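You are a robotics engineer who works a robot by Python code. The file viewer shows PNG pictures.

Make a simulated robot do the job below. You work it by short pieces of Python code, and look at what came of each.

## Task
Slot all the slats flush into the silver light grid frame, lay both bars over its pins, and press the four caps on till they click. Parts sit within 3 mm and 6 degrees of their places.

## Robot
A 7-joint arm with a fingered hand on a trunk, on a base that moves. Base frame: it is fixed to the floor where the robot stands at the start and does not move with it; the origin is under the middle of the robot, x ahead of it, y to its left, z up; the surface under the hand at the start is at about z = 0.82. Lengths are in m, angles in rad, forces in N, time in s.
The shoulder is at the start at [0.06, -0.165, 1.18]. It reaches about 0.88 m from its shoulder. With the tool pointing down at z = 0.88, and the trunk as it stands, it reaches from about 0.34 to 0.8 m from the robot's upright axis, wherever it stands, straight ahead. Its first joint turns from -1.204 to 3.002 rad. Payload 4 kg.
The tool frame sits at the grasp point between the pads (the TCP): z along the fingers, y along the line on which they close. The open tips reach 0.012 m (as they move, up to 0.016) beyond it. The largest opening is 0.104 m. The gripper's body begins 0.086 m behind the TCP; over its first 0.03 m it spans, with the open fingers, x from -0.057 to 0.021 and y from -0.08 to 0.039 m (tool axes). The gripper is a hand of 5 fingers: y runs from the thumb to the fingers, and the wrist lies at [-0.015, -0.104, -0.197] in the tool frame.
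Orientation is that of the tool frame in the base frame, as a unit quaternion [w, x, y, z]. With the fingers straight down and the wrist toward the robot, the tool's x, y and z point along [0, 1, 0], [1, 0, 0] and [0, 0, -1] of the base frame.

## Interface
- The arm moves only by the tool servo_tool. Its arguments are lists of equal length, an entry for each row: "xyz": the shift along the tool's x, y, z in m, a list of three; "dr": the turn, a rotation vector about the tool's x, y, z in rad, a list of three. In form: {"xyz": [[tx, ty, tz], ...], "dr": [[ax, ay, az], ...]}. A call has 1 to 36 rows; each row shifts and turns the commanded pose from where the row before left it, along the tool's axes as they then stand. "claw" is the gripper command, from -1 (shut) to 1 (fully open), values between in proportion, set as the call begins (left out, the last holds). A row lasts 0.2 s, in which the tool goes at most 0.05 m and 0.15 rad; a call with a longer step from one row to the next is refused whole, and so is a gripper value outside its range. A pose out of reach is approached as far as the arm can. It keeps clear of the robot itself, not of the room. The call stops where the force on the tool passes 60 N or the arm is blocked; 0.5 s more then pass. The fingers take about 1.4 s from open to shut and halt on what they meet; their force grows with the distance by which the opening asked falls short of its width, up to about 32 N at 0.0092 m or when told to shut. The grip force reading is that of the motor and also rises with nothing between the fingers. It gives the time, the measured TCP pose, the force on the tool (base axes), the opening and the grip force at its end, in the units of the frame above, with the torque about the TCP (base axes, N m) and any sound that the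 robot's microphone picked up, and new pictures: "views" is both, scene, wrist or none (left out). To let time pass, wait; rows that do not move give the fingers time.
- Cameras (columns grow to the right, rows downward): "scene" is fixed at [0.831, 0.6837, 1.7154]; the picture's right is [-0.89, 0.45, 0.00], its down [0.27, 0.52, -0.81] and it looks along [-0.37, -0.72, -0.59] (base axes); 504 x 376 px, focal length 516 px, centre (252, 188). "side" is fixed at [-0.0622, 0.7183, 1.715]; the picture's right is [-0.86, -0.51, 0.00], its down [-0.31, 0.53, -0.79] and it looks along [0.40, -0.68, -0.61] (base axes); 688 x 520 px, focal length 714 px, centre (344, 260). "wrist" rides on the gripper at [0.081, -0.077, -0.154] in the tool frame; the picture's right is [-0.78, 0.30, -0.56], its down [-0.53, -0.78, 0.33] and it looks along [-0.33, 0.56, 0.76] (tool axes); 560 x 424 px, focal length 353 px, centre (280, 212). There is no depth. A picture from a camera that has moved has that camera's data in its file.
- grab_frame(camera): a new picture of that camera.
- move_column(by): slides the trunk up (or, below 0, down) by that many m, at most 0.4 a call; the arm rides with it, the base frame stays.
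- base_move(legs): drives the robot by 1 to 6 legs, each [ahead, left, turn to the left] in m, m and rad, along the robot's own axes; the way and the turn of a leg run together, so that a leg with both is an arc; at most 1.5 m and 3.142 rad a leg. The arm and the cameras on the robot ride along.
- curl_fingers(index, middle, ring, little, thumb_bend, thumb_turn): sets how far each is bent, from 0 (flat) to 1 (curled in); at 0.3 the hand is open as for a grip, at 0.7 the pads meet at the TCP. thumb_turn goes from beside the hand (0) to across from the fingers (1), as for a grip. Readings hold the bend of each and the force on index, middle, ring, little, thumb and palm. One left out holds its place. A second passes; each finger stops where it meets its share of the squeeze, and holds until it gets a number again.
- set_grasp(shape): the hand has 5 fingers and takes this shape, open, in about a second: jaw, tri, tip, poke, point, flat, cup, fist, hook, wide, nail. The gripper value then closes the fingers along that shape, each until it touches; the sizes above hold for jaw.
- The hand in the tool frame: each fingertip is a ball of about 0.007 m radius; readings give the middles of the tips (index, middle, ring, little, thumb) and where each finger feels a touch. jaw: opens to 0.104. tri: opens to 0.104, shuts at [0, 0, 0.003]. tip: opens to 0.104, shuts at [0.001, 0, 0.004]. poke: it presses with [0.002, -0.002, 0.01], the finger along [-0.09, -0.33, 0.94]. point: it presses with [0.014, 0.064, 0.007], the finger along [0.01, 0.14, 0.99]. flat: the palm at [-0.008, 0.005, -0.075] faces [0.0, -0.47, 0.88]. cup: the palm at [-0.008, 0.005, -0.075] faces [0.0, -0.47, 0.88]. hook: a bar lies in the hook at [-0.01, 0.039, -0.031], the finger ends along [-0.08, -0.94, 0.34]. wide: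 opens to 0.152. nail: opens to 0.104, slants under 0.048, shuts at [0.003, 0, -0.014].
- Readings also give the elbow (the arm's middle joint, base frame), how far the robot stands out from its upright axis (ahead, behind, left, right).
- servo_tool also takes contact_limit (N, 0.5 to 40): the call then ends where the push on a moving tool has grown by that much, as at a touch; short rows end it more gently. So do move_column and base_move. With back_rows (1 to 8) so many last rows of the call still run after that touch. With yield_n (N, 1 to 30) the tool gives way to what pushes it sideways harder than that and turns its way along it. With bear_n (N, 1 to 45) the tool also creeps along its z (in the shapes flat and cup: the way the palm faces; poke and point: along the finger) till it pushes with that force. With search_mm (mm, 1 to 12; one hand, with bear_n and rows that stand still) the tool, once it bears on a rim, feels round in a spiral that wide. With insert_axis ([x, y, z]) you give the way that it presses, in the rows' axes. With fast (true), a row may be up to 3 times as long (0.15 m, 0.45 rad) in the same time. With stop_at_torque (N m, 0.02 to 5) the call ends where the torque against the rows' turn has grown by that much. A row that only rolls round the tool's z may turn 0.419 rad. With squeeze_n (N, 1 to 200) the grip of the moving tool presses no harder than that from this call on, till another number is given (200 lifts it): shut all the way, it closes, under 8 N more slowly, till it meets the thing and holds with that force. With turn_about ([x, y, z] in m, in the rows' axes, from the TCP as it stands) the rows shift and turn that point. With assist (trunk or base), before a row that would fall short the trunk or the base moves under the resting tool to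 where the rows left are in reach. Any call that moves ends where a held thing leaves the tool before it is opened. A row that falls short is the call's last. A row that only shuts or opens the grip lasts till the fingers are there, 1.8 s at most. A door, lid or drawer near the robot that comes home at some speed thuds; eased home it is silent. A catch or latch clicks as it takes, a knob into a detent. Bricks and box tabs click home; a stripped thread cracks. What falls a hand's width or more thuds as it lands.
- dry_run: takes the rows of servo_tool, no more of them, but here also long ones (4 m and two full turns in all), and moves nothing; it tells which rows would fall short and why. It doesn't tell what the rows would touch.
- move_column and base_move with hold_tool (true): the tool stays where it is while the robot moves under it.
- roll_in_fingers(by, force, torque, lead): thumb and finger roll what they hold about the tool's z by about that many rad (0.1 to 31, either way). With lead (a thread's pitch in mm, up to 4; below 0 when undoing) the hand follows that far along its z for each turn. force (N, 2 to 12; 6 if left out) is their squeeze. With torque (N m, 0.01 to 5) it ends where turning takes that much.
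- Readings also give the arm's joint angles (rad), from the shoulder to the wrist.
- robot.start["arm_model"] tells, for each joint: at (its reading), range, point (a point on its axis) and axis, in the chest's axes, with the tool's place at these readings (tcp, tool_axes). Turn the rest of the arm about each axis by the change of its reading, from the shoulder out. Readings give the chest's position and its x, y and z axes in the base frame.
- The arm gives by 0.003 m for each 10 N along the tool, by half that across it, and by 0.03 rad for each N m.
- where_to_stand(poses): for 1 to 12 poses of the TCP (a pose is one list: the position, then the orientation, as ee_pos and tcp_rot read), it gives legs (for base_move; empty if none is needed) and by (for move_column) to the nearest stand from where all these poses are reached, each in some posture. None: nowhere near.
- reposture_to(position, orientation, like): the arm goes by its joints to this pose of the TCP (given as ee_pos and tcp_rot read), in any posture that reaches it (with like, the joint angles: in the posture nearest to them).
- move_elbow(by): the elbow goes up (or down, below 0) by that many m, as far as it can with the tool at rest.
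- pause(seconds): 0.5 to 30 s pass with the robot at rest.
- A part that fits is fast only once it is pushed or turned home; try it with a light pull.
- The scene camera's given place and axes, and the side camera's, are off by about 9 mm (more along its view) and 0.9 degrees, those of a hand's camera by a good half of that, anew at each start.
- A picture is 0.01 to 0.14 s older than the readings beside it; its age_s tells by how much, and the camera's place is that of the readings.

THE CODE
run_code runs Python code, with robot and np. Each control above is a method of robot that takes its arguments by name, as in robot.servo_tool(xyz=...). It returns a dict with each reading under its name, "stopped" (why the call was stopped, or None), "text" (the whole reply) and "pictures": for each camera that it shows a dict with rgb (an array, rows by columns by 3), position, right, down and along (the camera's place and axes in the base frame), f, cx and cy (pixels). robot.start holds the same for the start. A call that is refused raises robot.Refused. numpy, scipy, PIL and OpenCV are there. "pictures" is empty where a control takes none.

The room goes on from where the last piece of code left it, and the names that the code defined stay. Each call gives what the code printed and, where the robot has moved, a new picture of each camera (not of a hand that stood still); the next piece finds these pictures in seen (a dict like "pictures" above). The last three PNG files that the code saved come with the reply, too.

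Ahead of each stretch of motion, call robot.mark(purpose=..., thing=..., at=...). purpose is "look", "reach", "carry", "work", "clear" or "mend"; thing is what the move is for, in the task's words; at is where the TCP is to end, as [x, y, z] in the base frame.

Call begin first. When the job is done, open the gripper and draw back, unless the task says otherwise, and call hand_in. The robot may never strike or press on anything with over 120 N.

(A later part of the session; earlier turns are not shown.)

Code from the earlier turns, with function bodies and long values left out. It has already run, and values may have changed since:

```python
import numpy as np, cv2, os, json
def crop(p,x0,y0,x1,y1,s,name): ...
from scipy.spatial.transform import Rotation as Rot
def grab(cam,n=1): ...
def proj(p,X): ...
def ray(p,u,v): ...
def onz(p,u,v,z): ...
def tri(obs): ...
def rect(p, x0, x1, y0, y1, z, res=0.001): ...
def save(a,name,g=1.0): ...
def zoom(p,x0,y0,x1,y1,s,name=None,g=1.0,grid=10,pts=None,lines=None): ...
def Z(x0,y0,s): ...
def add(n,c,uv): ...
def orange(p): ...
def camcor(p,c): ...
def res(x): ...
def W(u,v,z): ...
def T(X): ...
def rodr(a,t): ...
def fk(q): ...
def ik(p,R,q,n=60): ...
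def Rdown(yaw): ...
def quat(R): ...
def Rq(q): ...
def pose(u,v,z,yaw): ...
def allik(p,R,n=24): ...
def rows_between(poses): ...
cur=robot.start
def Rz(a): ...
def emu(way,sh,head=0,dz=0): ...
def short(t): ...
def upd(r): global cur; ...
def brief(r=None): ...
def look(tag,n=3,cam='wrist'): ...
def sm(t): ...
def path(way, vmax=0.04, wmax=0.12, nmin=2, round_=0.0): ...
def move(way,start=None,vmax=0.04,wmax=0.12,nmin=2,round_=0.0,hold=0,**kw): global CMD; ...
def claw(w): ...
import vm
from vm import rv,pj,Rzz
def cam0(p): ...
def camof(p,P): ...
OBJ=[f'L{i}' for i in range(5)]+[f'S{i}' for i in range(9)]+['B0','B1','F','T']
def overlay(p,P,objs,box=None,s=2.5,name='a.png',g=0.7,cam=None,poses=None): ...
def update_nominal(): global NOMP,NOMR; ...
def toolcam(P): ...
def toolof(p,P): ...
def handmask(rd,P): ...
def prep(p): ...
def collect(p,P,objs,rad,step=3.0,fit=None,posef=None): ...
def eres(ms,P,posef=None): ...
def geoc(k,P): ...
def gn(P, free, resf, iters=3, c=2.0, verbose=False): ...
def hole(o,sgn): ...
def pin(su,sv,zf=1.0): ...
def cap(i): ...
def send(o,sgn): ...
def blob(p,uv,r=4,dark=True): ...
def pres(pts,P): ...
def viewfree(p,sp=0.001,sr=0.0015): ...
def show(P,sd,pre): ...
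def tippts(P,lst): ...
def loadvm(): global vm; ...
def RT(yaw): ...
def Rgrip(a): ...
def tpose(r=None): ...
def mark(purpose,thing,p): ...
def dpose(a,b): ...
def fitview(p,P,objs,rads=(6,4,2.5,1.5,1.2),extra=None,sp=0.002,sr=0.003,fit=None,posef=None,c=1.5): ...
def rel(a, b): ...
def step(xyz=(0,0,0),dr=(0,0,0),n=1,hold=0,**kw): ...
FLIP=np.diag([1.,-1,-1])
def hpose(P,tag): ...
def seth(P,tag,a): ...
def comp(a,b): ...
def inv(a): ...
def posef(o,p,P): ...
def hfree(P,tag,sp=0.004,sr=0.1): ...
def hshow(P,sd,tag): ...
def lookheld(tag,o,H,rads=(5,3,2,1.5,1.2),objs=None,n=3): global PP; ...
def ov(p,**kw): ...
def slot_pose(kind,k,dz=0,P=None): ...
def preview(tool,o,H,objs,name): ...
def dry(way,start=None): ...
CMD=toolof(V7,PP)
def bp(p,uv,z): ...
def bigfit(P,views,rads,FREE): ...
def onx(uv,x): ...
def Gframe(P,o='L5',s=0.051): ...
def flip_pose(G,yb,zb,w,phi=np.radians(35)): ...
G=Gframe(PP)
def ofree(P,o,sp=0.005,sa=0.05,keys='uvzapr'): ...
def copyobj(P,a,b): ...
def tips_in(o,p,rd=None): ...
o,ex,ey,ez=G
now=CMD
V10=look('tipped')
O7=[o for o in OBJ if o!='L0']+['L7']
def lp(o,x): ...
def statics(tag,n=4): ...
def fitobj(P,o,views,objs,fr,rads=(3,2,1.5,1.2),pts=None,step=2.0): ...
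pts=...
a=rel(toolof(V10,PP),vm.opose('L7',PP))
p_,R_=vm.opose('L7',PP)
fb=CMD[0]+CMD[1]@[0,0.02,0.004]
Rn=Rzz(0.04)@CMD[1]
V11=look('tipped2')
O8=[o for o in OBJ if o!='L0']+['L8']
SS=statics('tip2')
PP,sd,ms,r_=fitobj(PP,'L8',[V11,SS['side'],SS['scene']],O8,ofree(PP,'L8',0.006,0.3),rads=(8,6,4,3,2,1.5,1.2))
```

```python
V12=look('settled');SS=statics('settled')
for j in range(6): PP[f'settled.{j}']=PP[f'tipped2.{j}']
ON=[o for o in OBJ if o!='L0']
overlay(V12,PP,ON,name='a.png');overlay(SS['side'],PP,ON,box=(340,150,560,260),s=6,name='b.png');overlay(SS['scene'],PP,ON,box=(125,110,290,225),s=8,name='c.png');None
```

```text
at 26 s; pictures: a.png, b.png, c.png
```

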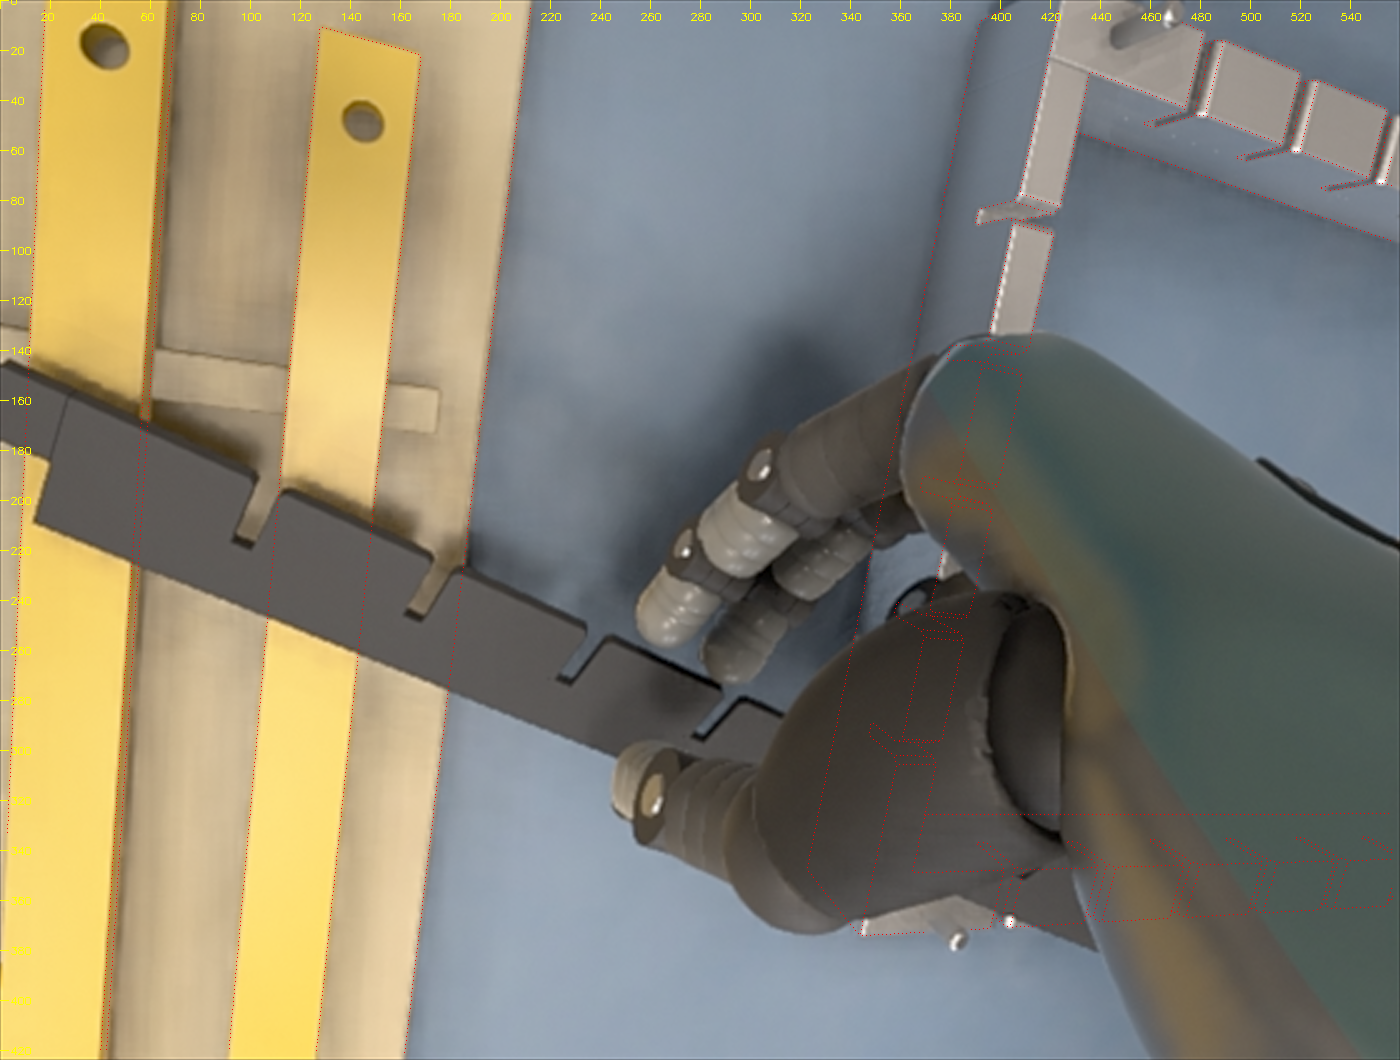

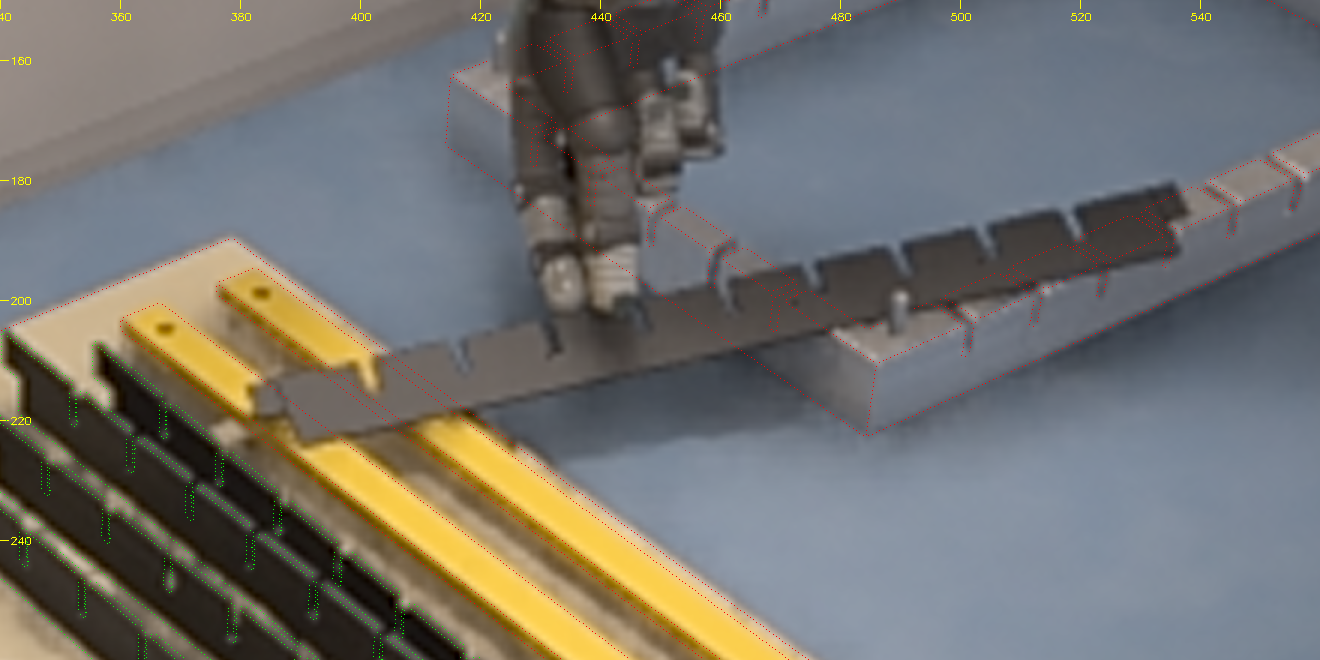

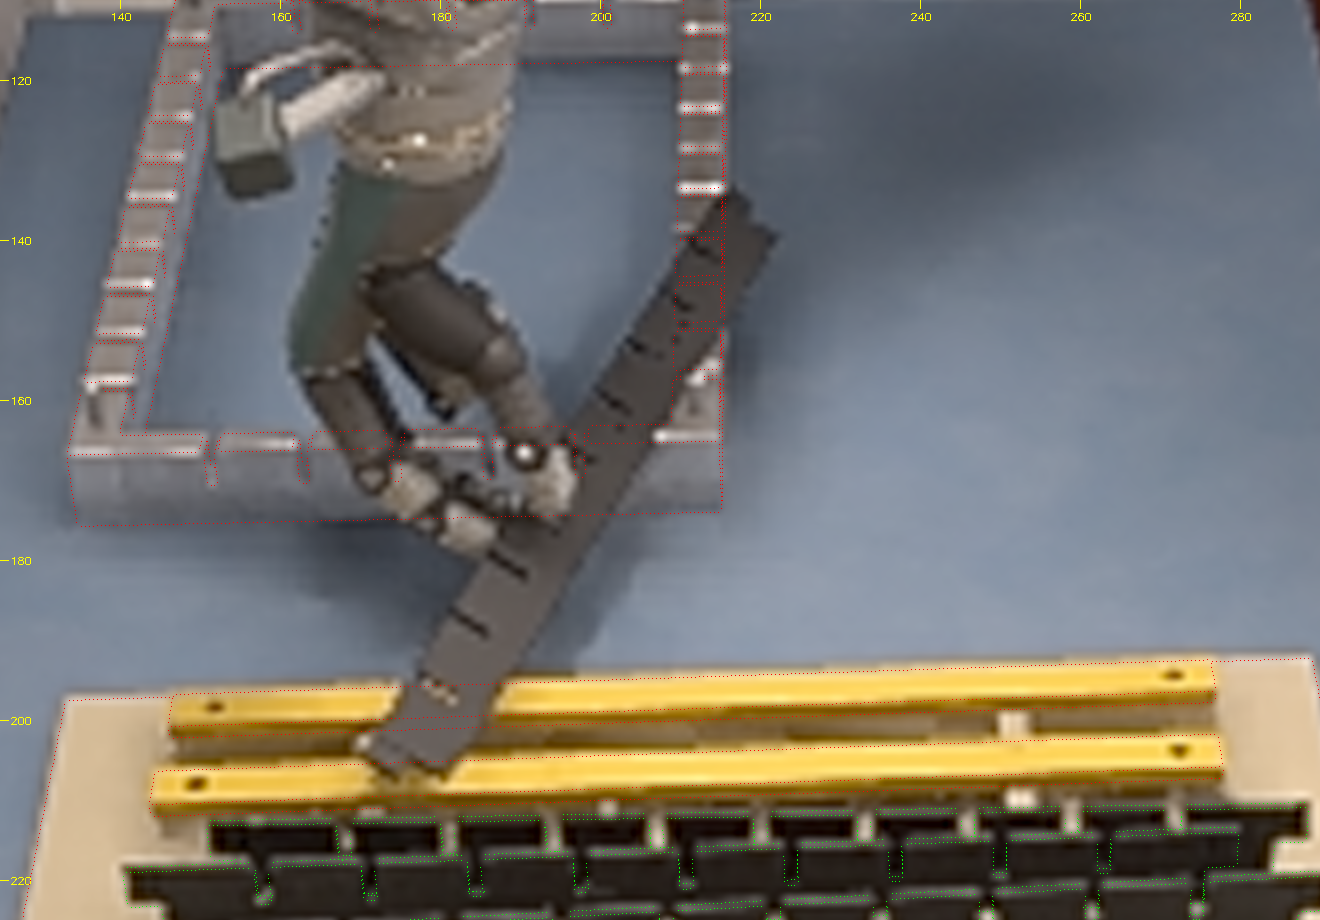

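```python
copyobj(PP,'L7','L8')
pts=[(V12,lp('L8',x),uv,1) for x,uv in[((0.169,.0015,-0.03),(13.5,208.5)),((0.169,.0015,0),(27.5,158.5)),((0.136,.0015,-.0155),(97,218)),((0.102,.0015,-.0155),(165.5,247)),((0.068,.0015,-.0155),(226,273)),((0.034,.0015,-.0155),(279,296))]]
D3=Z(340,150,6)
pts+=[(SS['side'],lp('L8',x),D3(*uv),0.7) for x,uv in[((-0.18,0,0),(1174,183)),((-0.169,0,-0.03),(1181,251)),((0.169,0,-0.03),(298,442))]]
PP,sd,ms,r_=fitobj(PP,'L8',[V12,SS['side'],SS['scene']],O8,ofree(PP,'L8',0.02,0.3),pts=pts);show(PP,sd,['L8'])
print(tips_in('L8',V12))
a=rel(toolof(V12,PP),vm.opose('L8',PP));print(np.round(a[0]*1000,1),np.round(Rot.from_matrix(a[1]@FLIP).as_euler('xyz'),3))
p_,R_=vm.opose('L8',PP);print('B edge',[np.round((p_+R_@[s,-.0015,-0.03]),4) for s in(.169,.05,-.03,-.1,-.169)])
f=vm.opose('F',PP);print('pin in slat frame',np.round(R_.T@(pin(-1,-1,0.1)(PP)-p_)*1000,1))
print(cur['finger forces'])
overlay(V12,PP,O8,box=(0,100,480,424),s=3,name='a.png');overlay(SS['side'],PP,O8,box=(360,150,560,240),s=7,name='b.png');None
```

```text
L8.u=303.52±0.05, L8.v=571.19±0.06, L8.z=10.51±0.13, L8.a=2797.09±0.42, L8.p=48.45±1.07, L8.r=1095.67±2.90
[[55.  -6.5  6.6]
 [36.9 -6.1  4.4]
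 [49.  24.5 -9.7]]
[-46.4  11.9   2.3] [ 0.486 -0.073 -0.099]
B edge [array([0.1365, 0.6035, 0.847 ]), array([0.2484, 0.5633, 0.8527]), array([0.3236, 0.5364, 0.8566]), array([0.3894, 0.5127, 0.86  ]), array([0.4543, 0.4895, 0.8633])]
pin in slat frame [-53.1   2.2 -36.4]
[0.1, 0.0, 0.0, 0.1, 0.0, 0.0]
at 26 s; pictures: a.png, b.png
```

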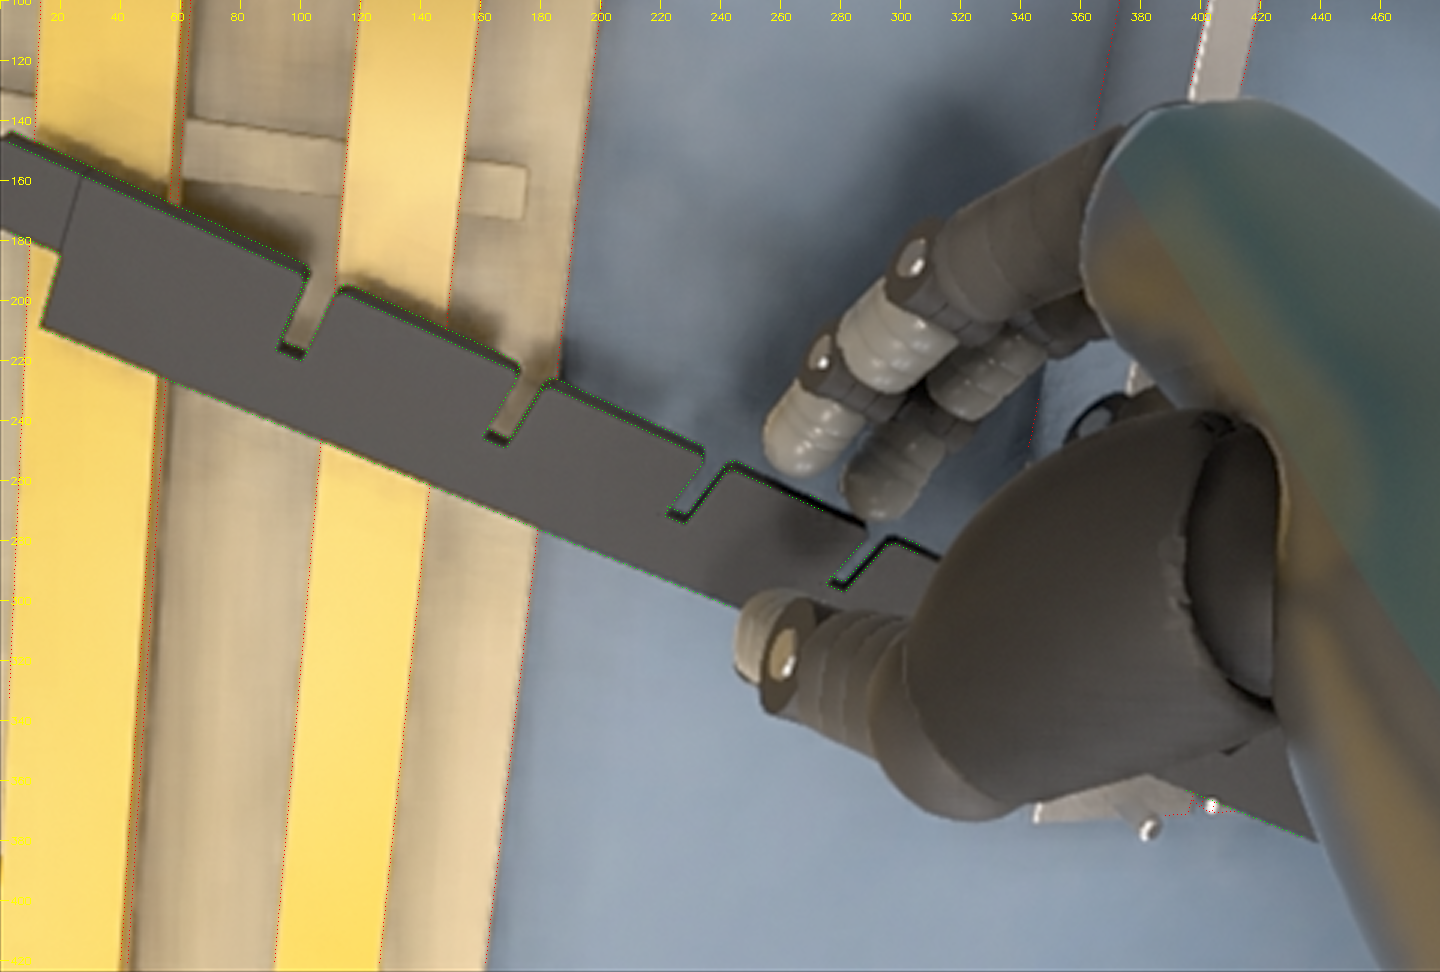

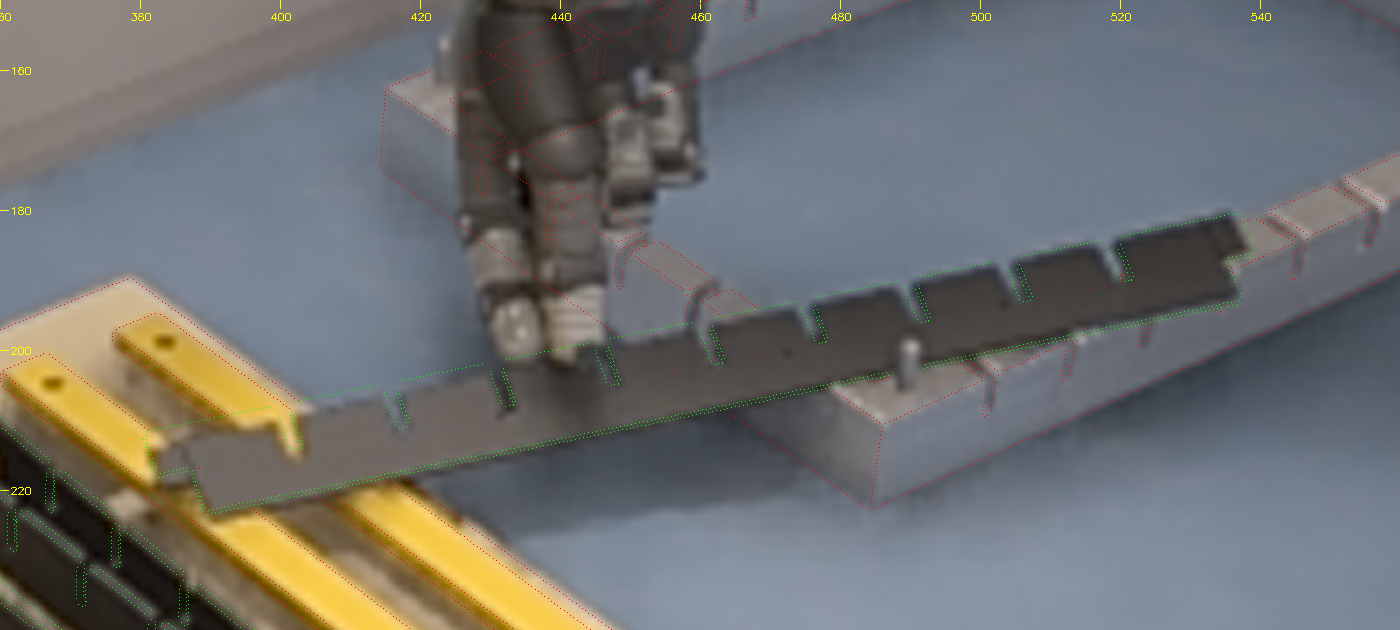

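```python
V13=look('settled2',2);SS=statics('settled2',3)
for j in range(6): PP[f'settled2.{j}']=PP[f'tipped2.{j}']
print(np.abs(V13['rgb']-V12['rgb']).mean(),V13['position'],V12['position'],V13['age_s'])
overlay(V13,PP,O8,box=(0,100,480,424),s=3,name='a.png');zoom(SS['side'],360,150,560,240,7,'b.png',0.7);None
```

```text
4.0615063 [ 0.5175 -0.4339  1.042 ] [ 0.5175 -0.4339  1.042 ] 0.134
at 26 s; pictures: a.png, b.png
```

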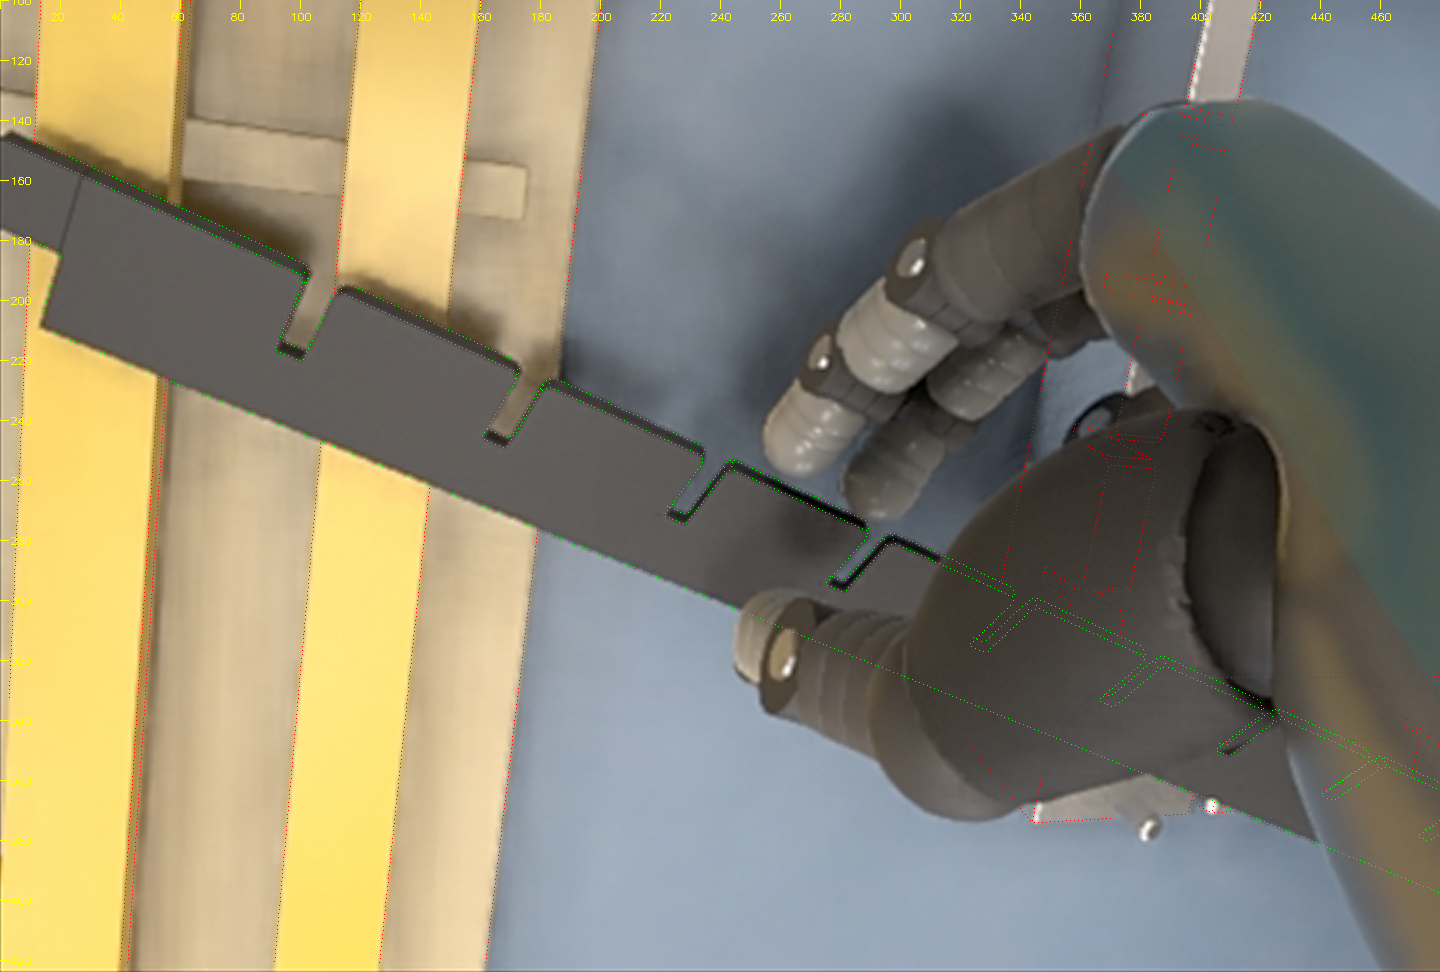

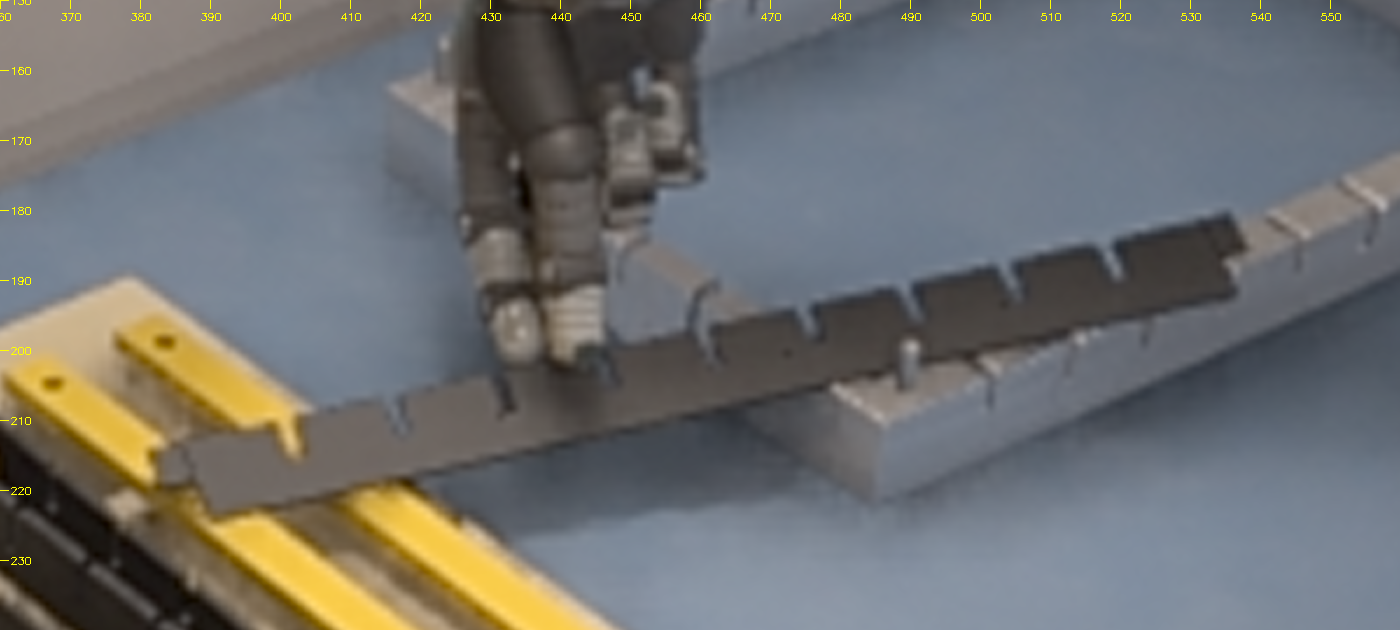

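```python
Q=dict(PP);D4=Z(360,150,7)
pts=[(SS['side'],lp('L8',x),D4(*uv),0.5) for x,uv in[((-0.18,0,0),(1230,213)),((-0.169,0,-0.03),(1236,296)),((0.169,0,-0.03),(207,518)),((0.18,0,0),(149,443)),((0.136,0,-0.0155),(295,457)),((0.102,0,-0.0155),(402,434)),((-0.136,0,-0.0155),(1122,280)),((0,0,-0.0155),(713,364))]]
Q,sd,ms,r_=fitobj(Q,'L8',[SS['side'],SS['scene']],O8,ofree(Q,'L8',0.01,0.3),pts=pts);show(Q,sd,['L8']);show(PP,sd,['L8'])
overlay(V13,Q,O8,box=(0,100,480,424),s=3,name='a.png');overlay(SS['side'],Q,O8,box=(360,150,560,240),s=7,name='b.png');overlay(SS['scene'],Q,O8,box=(150,120,250,220),s=10,name='c.png');None
```

```text
L8.u=301.59±0.58, L8.v=570.38±0.51, L8.z=10.40±0.65, L8.a=2807.13±3.56, L8.p=59.98±2.98, L8.r=951.72±48.58
L8.u=303.52±0.58, L8.v=571.19±0.51, L8.z=10.51±0.65, L8.a=2797.09±3.56, L8.p=48.45±2.98, L8.r=1095.67±48.58
at 26 s; pictures: a.png, b.png, c.png
```

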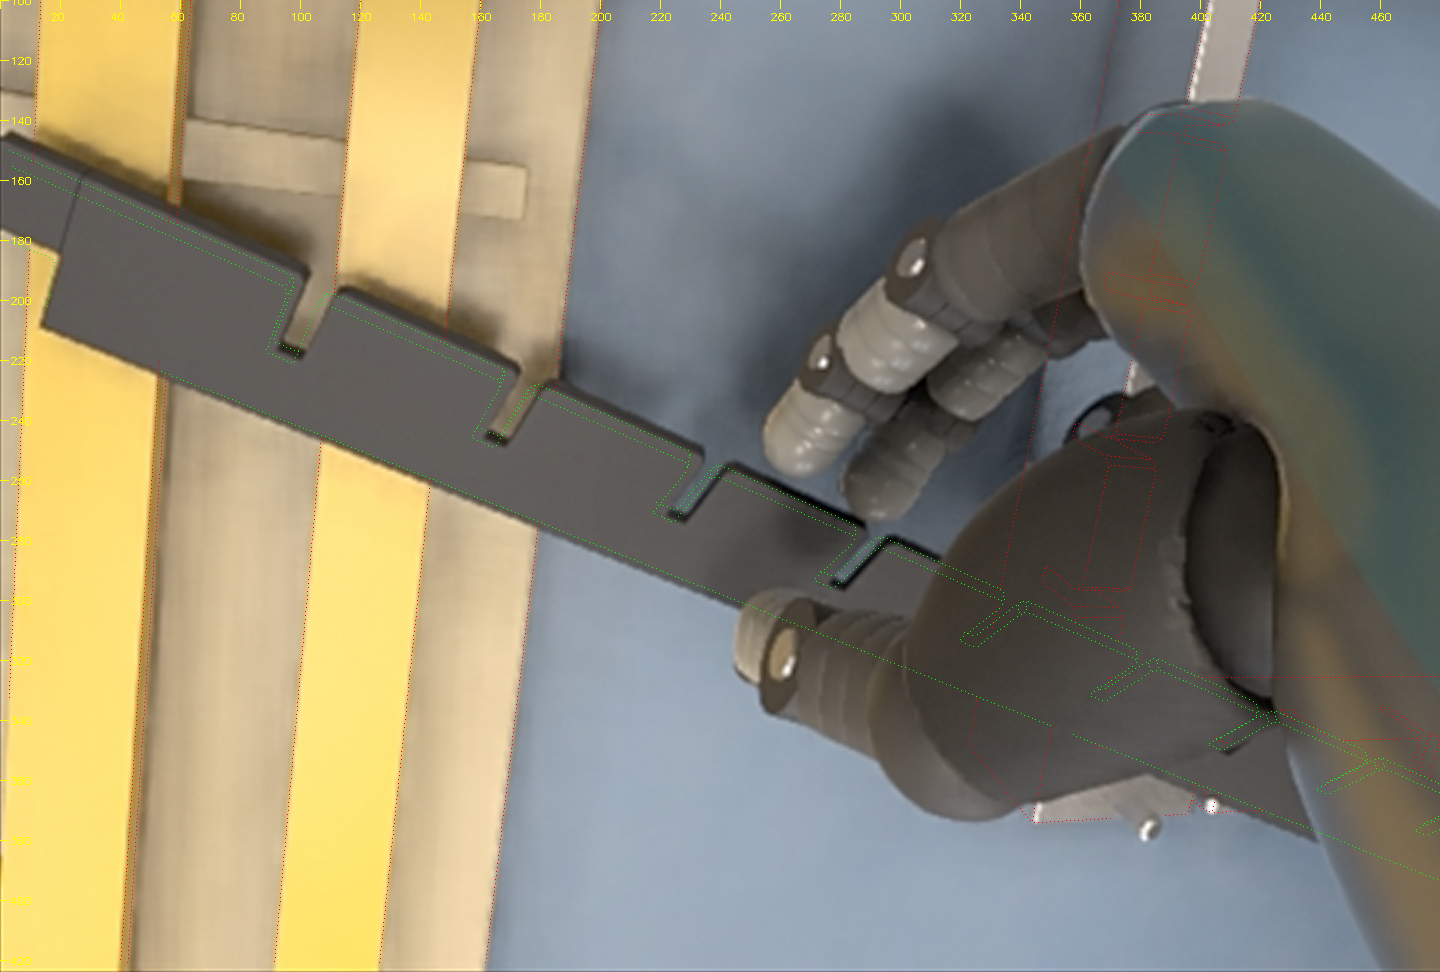

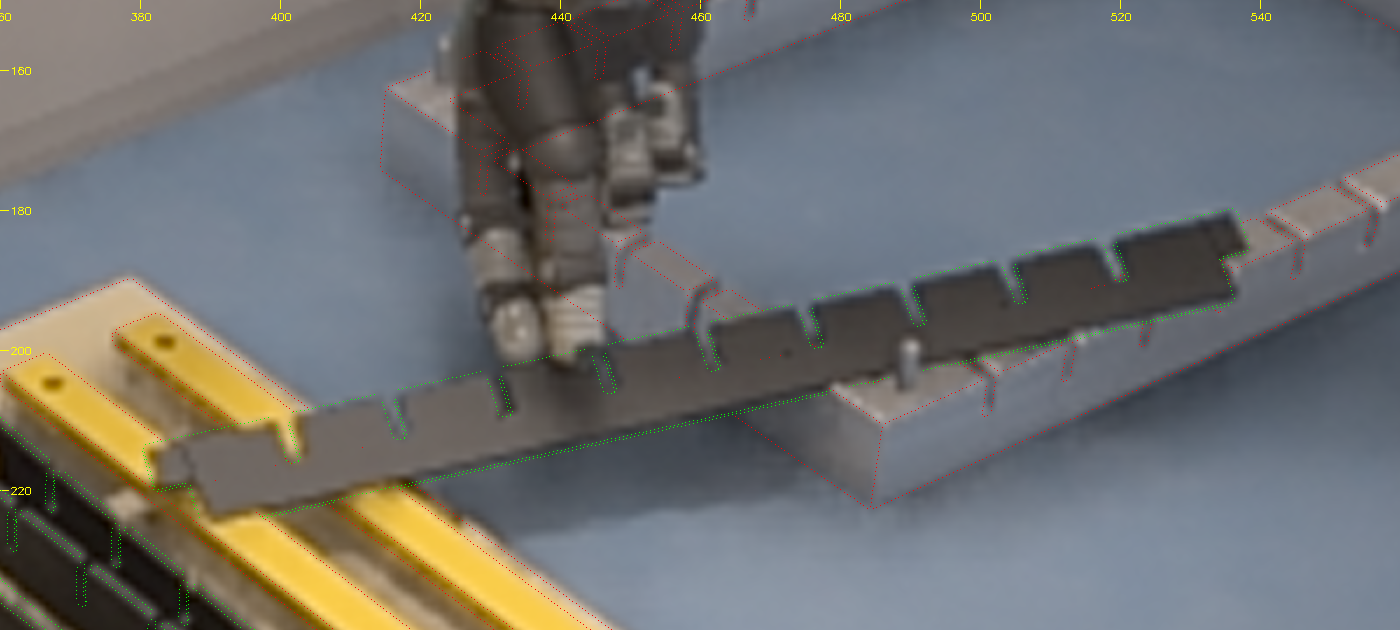

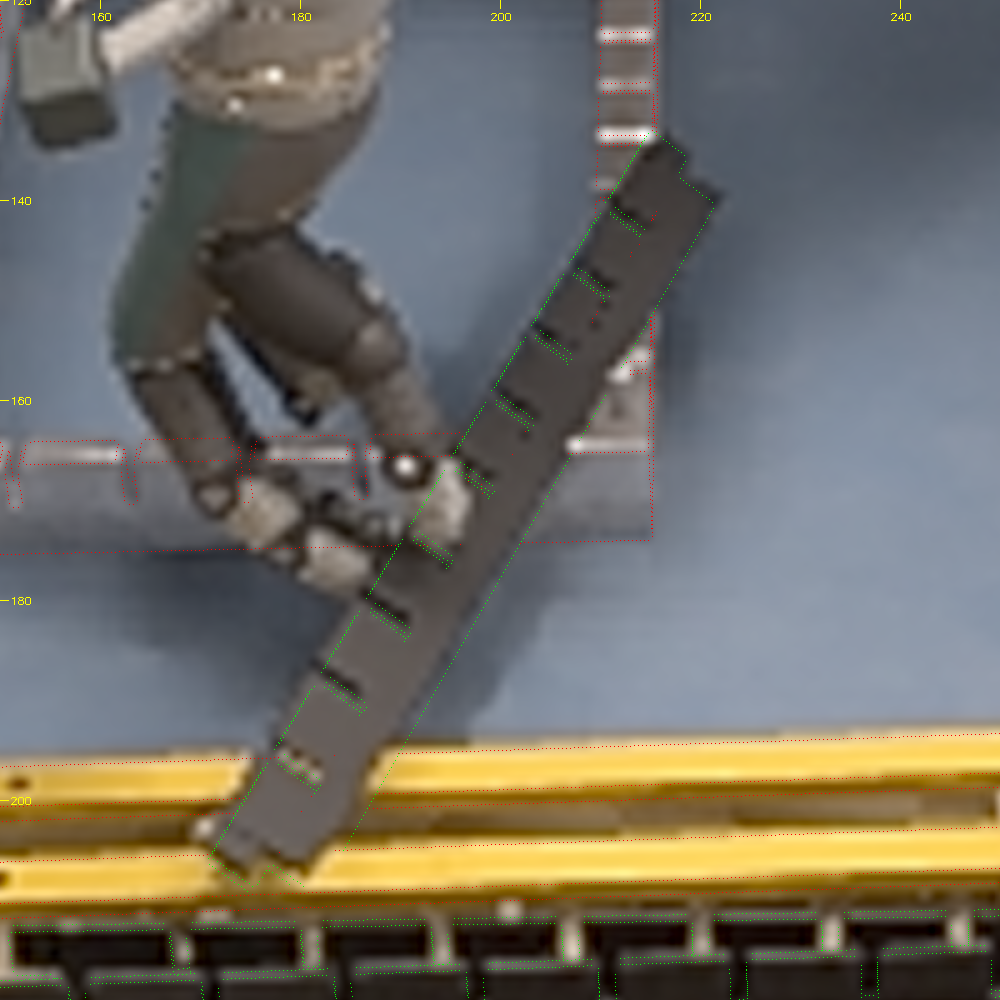

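```python
r=upd(robot.pause(seconds=0.5));brief()
V13=look('settled3',3);SS=statics('settled3',3)
PP,sd,ms,r_=fitview(V13,PP,ON,fit=['F','T','B0','B1'],rads=(4,2.5,1.5,1.2));show(PP,sd,['settled3'])
overlay(V13,PP,ON,name='a.png');overlay(SS['side'],PP,ON,box=(340,150,560,260),s=6,name='b.png');None
```

```text
t 26.6 uvz [0.2576 0.5846 0.8762] yaw -28.57 F [-0.5, 0.2, -0.7] Tq [0.02, -0.01, -0.02] w 0.0153 gf 0.0 stop None {}
settled3.0=-0.55±0.19, settled3.1=-1.20±0.29, settled3.2=1.19±0.11, settled3.3=-1.80±1.34, settled3.4=3.71±0.91, settled3.5=-0.74±0.30
at 27 s; pictures: scene, wrist, side, a.png, b.png
```

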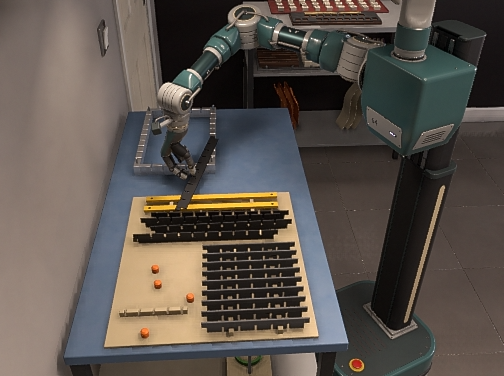

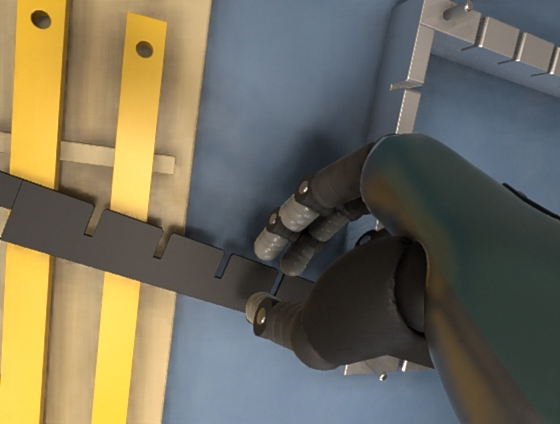

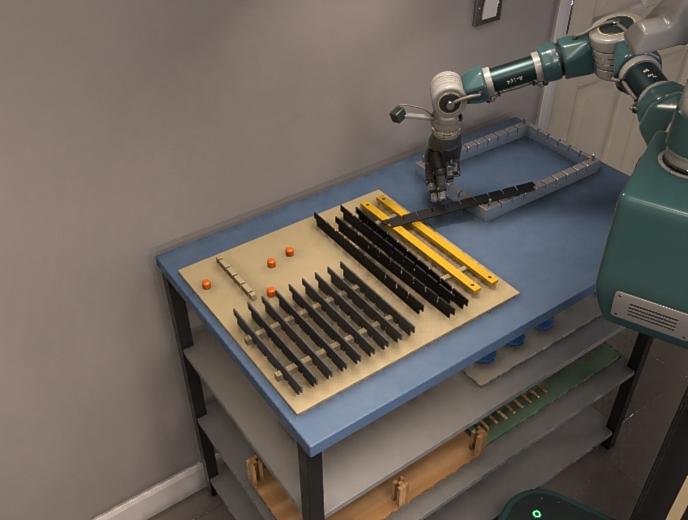

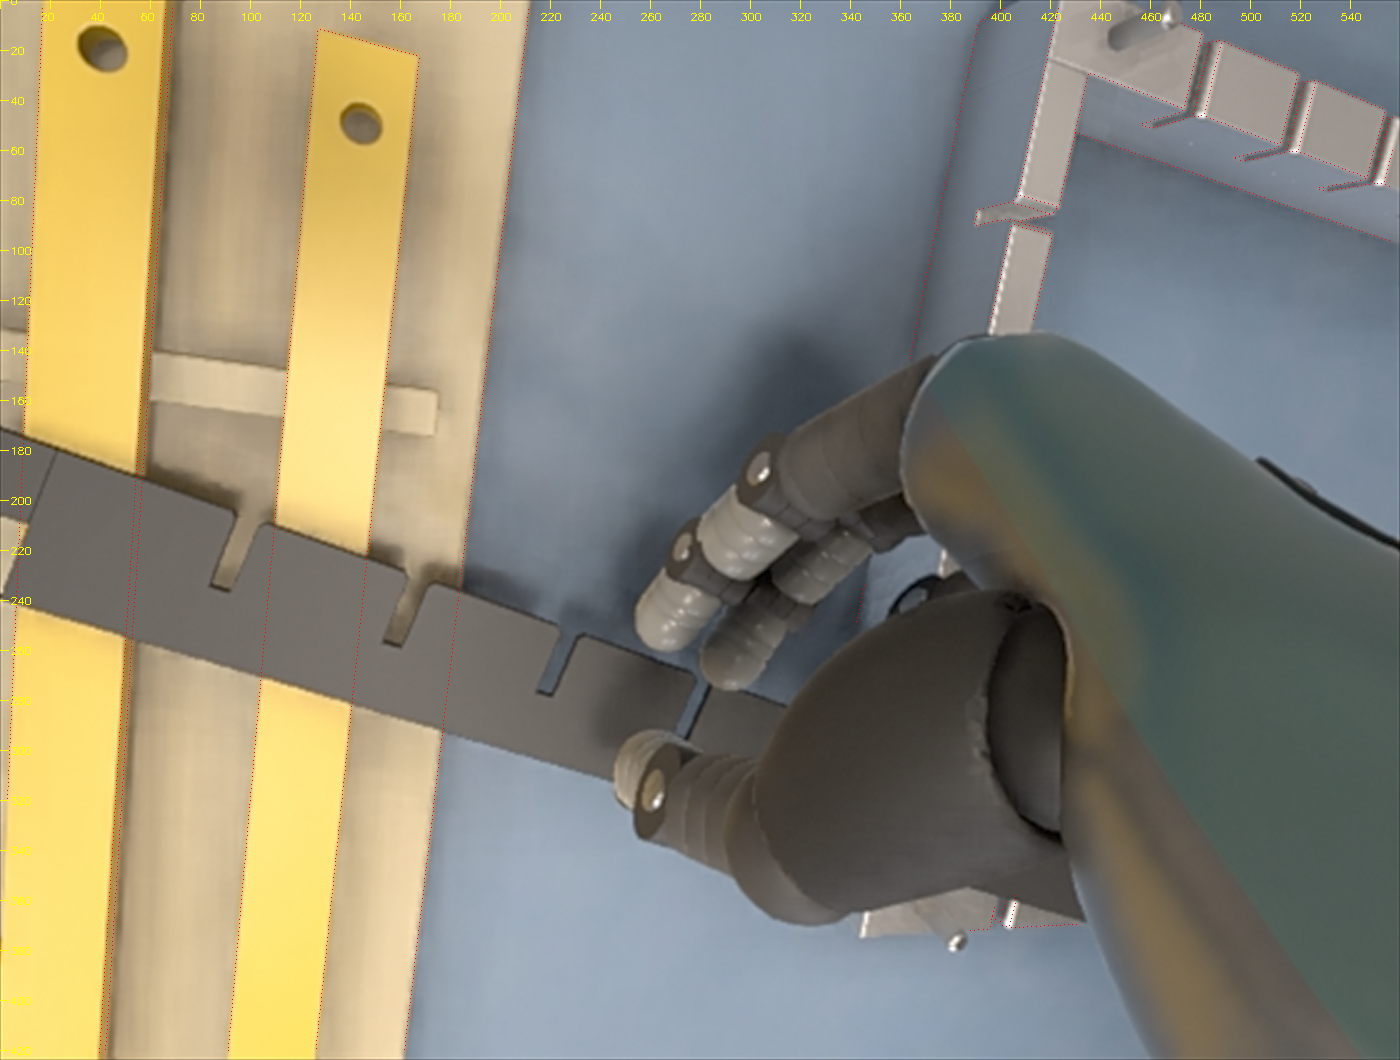

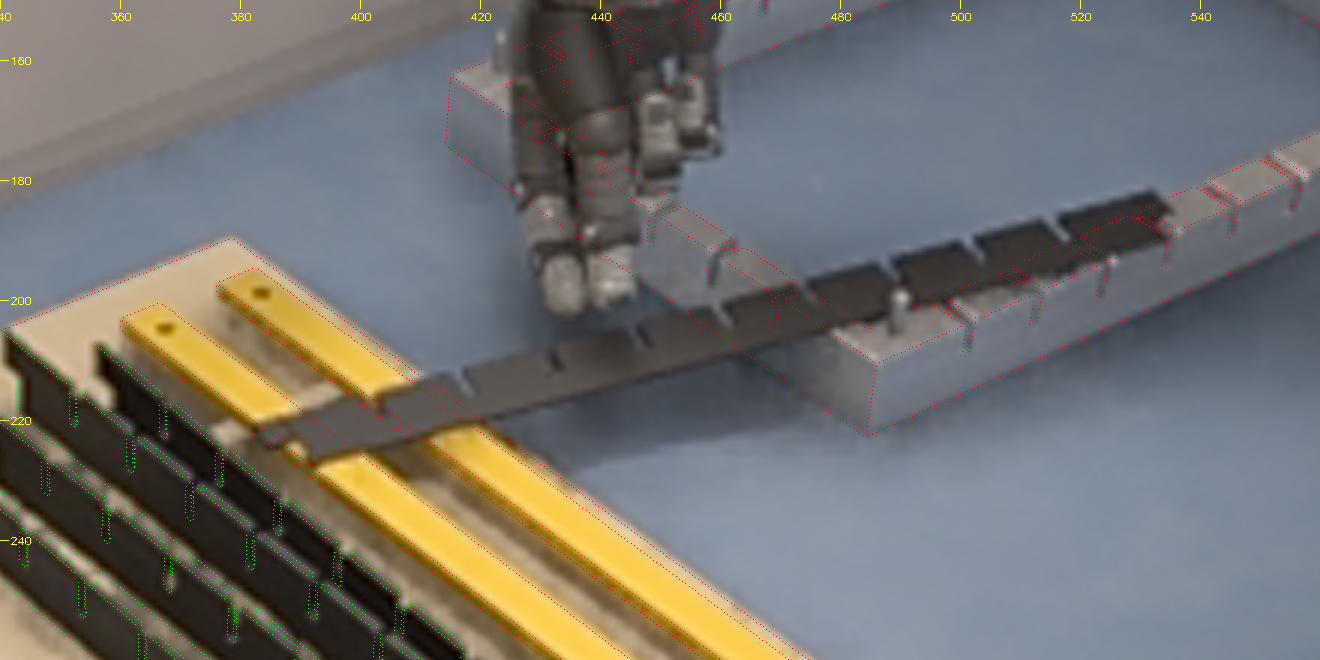

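```python
PP.update({'L8.r':1.53,'L8.p':0.06,'L8.z':-0.001,'L8.a':2.87,'L8.u':0.303,'L8.v':0.572})
pts=[(V13,lp('L8',x),uv,1) for x,uv in[((0.169,.0015,0),(22.5,180.5)),((0.136,.0015,-.0155),(88,236)),((0.102,.0015,-.0155),(157,257.5)),((0.068,.0015,-.0155),(218,277.5))]]
pts+=[(SS['side'],lp('L8',x),D3(*uv),0.7) for x,uv in[((-0.18,0,0),(1151,189)),((0.169,0,-0.03),(312,463))]]
fr=ofree(PP,'L8',0.02,0.2);fr['L8.r']=(1.55,0.02)
PP,sd,ms,r_=fitobj(PP,'L8',[V13,SS['side'],SS['scene']],O8,fr,pts=pts);show(PP,sd,['L8'])
p_,R_=vm.opose('L8',PP);print('B edge',[np.round((p_+R_@[s,-.0015,-0.03]),4) for s in(.169,.05,-.03)],'tab end',np.round(p_+R_@[.18,0,-.015],4))
G=Gframe(PP,'L8');o,ex,ey,ez=G;PH=np.radians(50);now=toolof(V13,PP)
way=[flip_pose(G,0.043,0.014,0.02,PH),flip_pose(G,0.043,-0.0115,0.02,PH)]
print(dry(way+[flip_pose(G,0.02,-0.0115,0.02,PH)],now))
mark('mend','fallen long slat',flip_pose(G,0.02,-0.0115,0.02,PH)[0])
r=move(way[:1],start=now,claw=claw(0.0205),vmax=0.02,wmax=0.08)
r=move(way[1:],vmax=0.008,contact_limit=2.5,hold=1)
V14=look('beside');PP,sd,ms,r_=fitview(V14,PP,O8,fit=['F','T','B0','B1','L8'],rads=(5,3,2,1.5,1.2));print('vis-cmd',dpose(toolof(V14,PP),CMD))
print(tips_in('L8',V14))
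overlay(V14,PP,O8,name='a.png');None
```

```text
L8.u=302.63±0.05, L8.v=572.88±0.06, L8.z=-2.71±0.17, L8.a=2877.44±0.46, L8.p=49.51±1.07, L8.r=1557.89±6.44
B edge [array([0.132 , 0.588 , 0.8467]), array([0.2467, 0.557 , 0.8526]), array([0.3238, 0.5361, 0.8566])] tab end [0.1252 0.6053 0.8479]
every row is in reach
t 28.4 uvz [0.2533 0.5926 0.8805] yaw -18.69 F [-0.3, 0.8, -0.4] Tq [-0.04, 0.02, 0.0] w 0.0189 gf 0.1 stop None {}
t 30.0 uvz [0.2566 0.5928 0.8552] yaw -18.85 F [-1.3, -0.2, 0.7] Tq [0.03, 0.02, 0.0] w 0.0189 gf 0.0 stop None {}
vis-cmd (array([1.16, 1.08, 0.01]), array([-4.5, -1.1, -4.1]))
[[ 59.5 -13.2  14.2]
 [ 40.7 -13.2  13.8]
 [ 49.8  14.8  -7.2]]
at 30 s; pictures: scene, wrist, side, a.png
```

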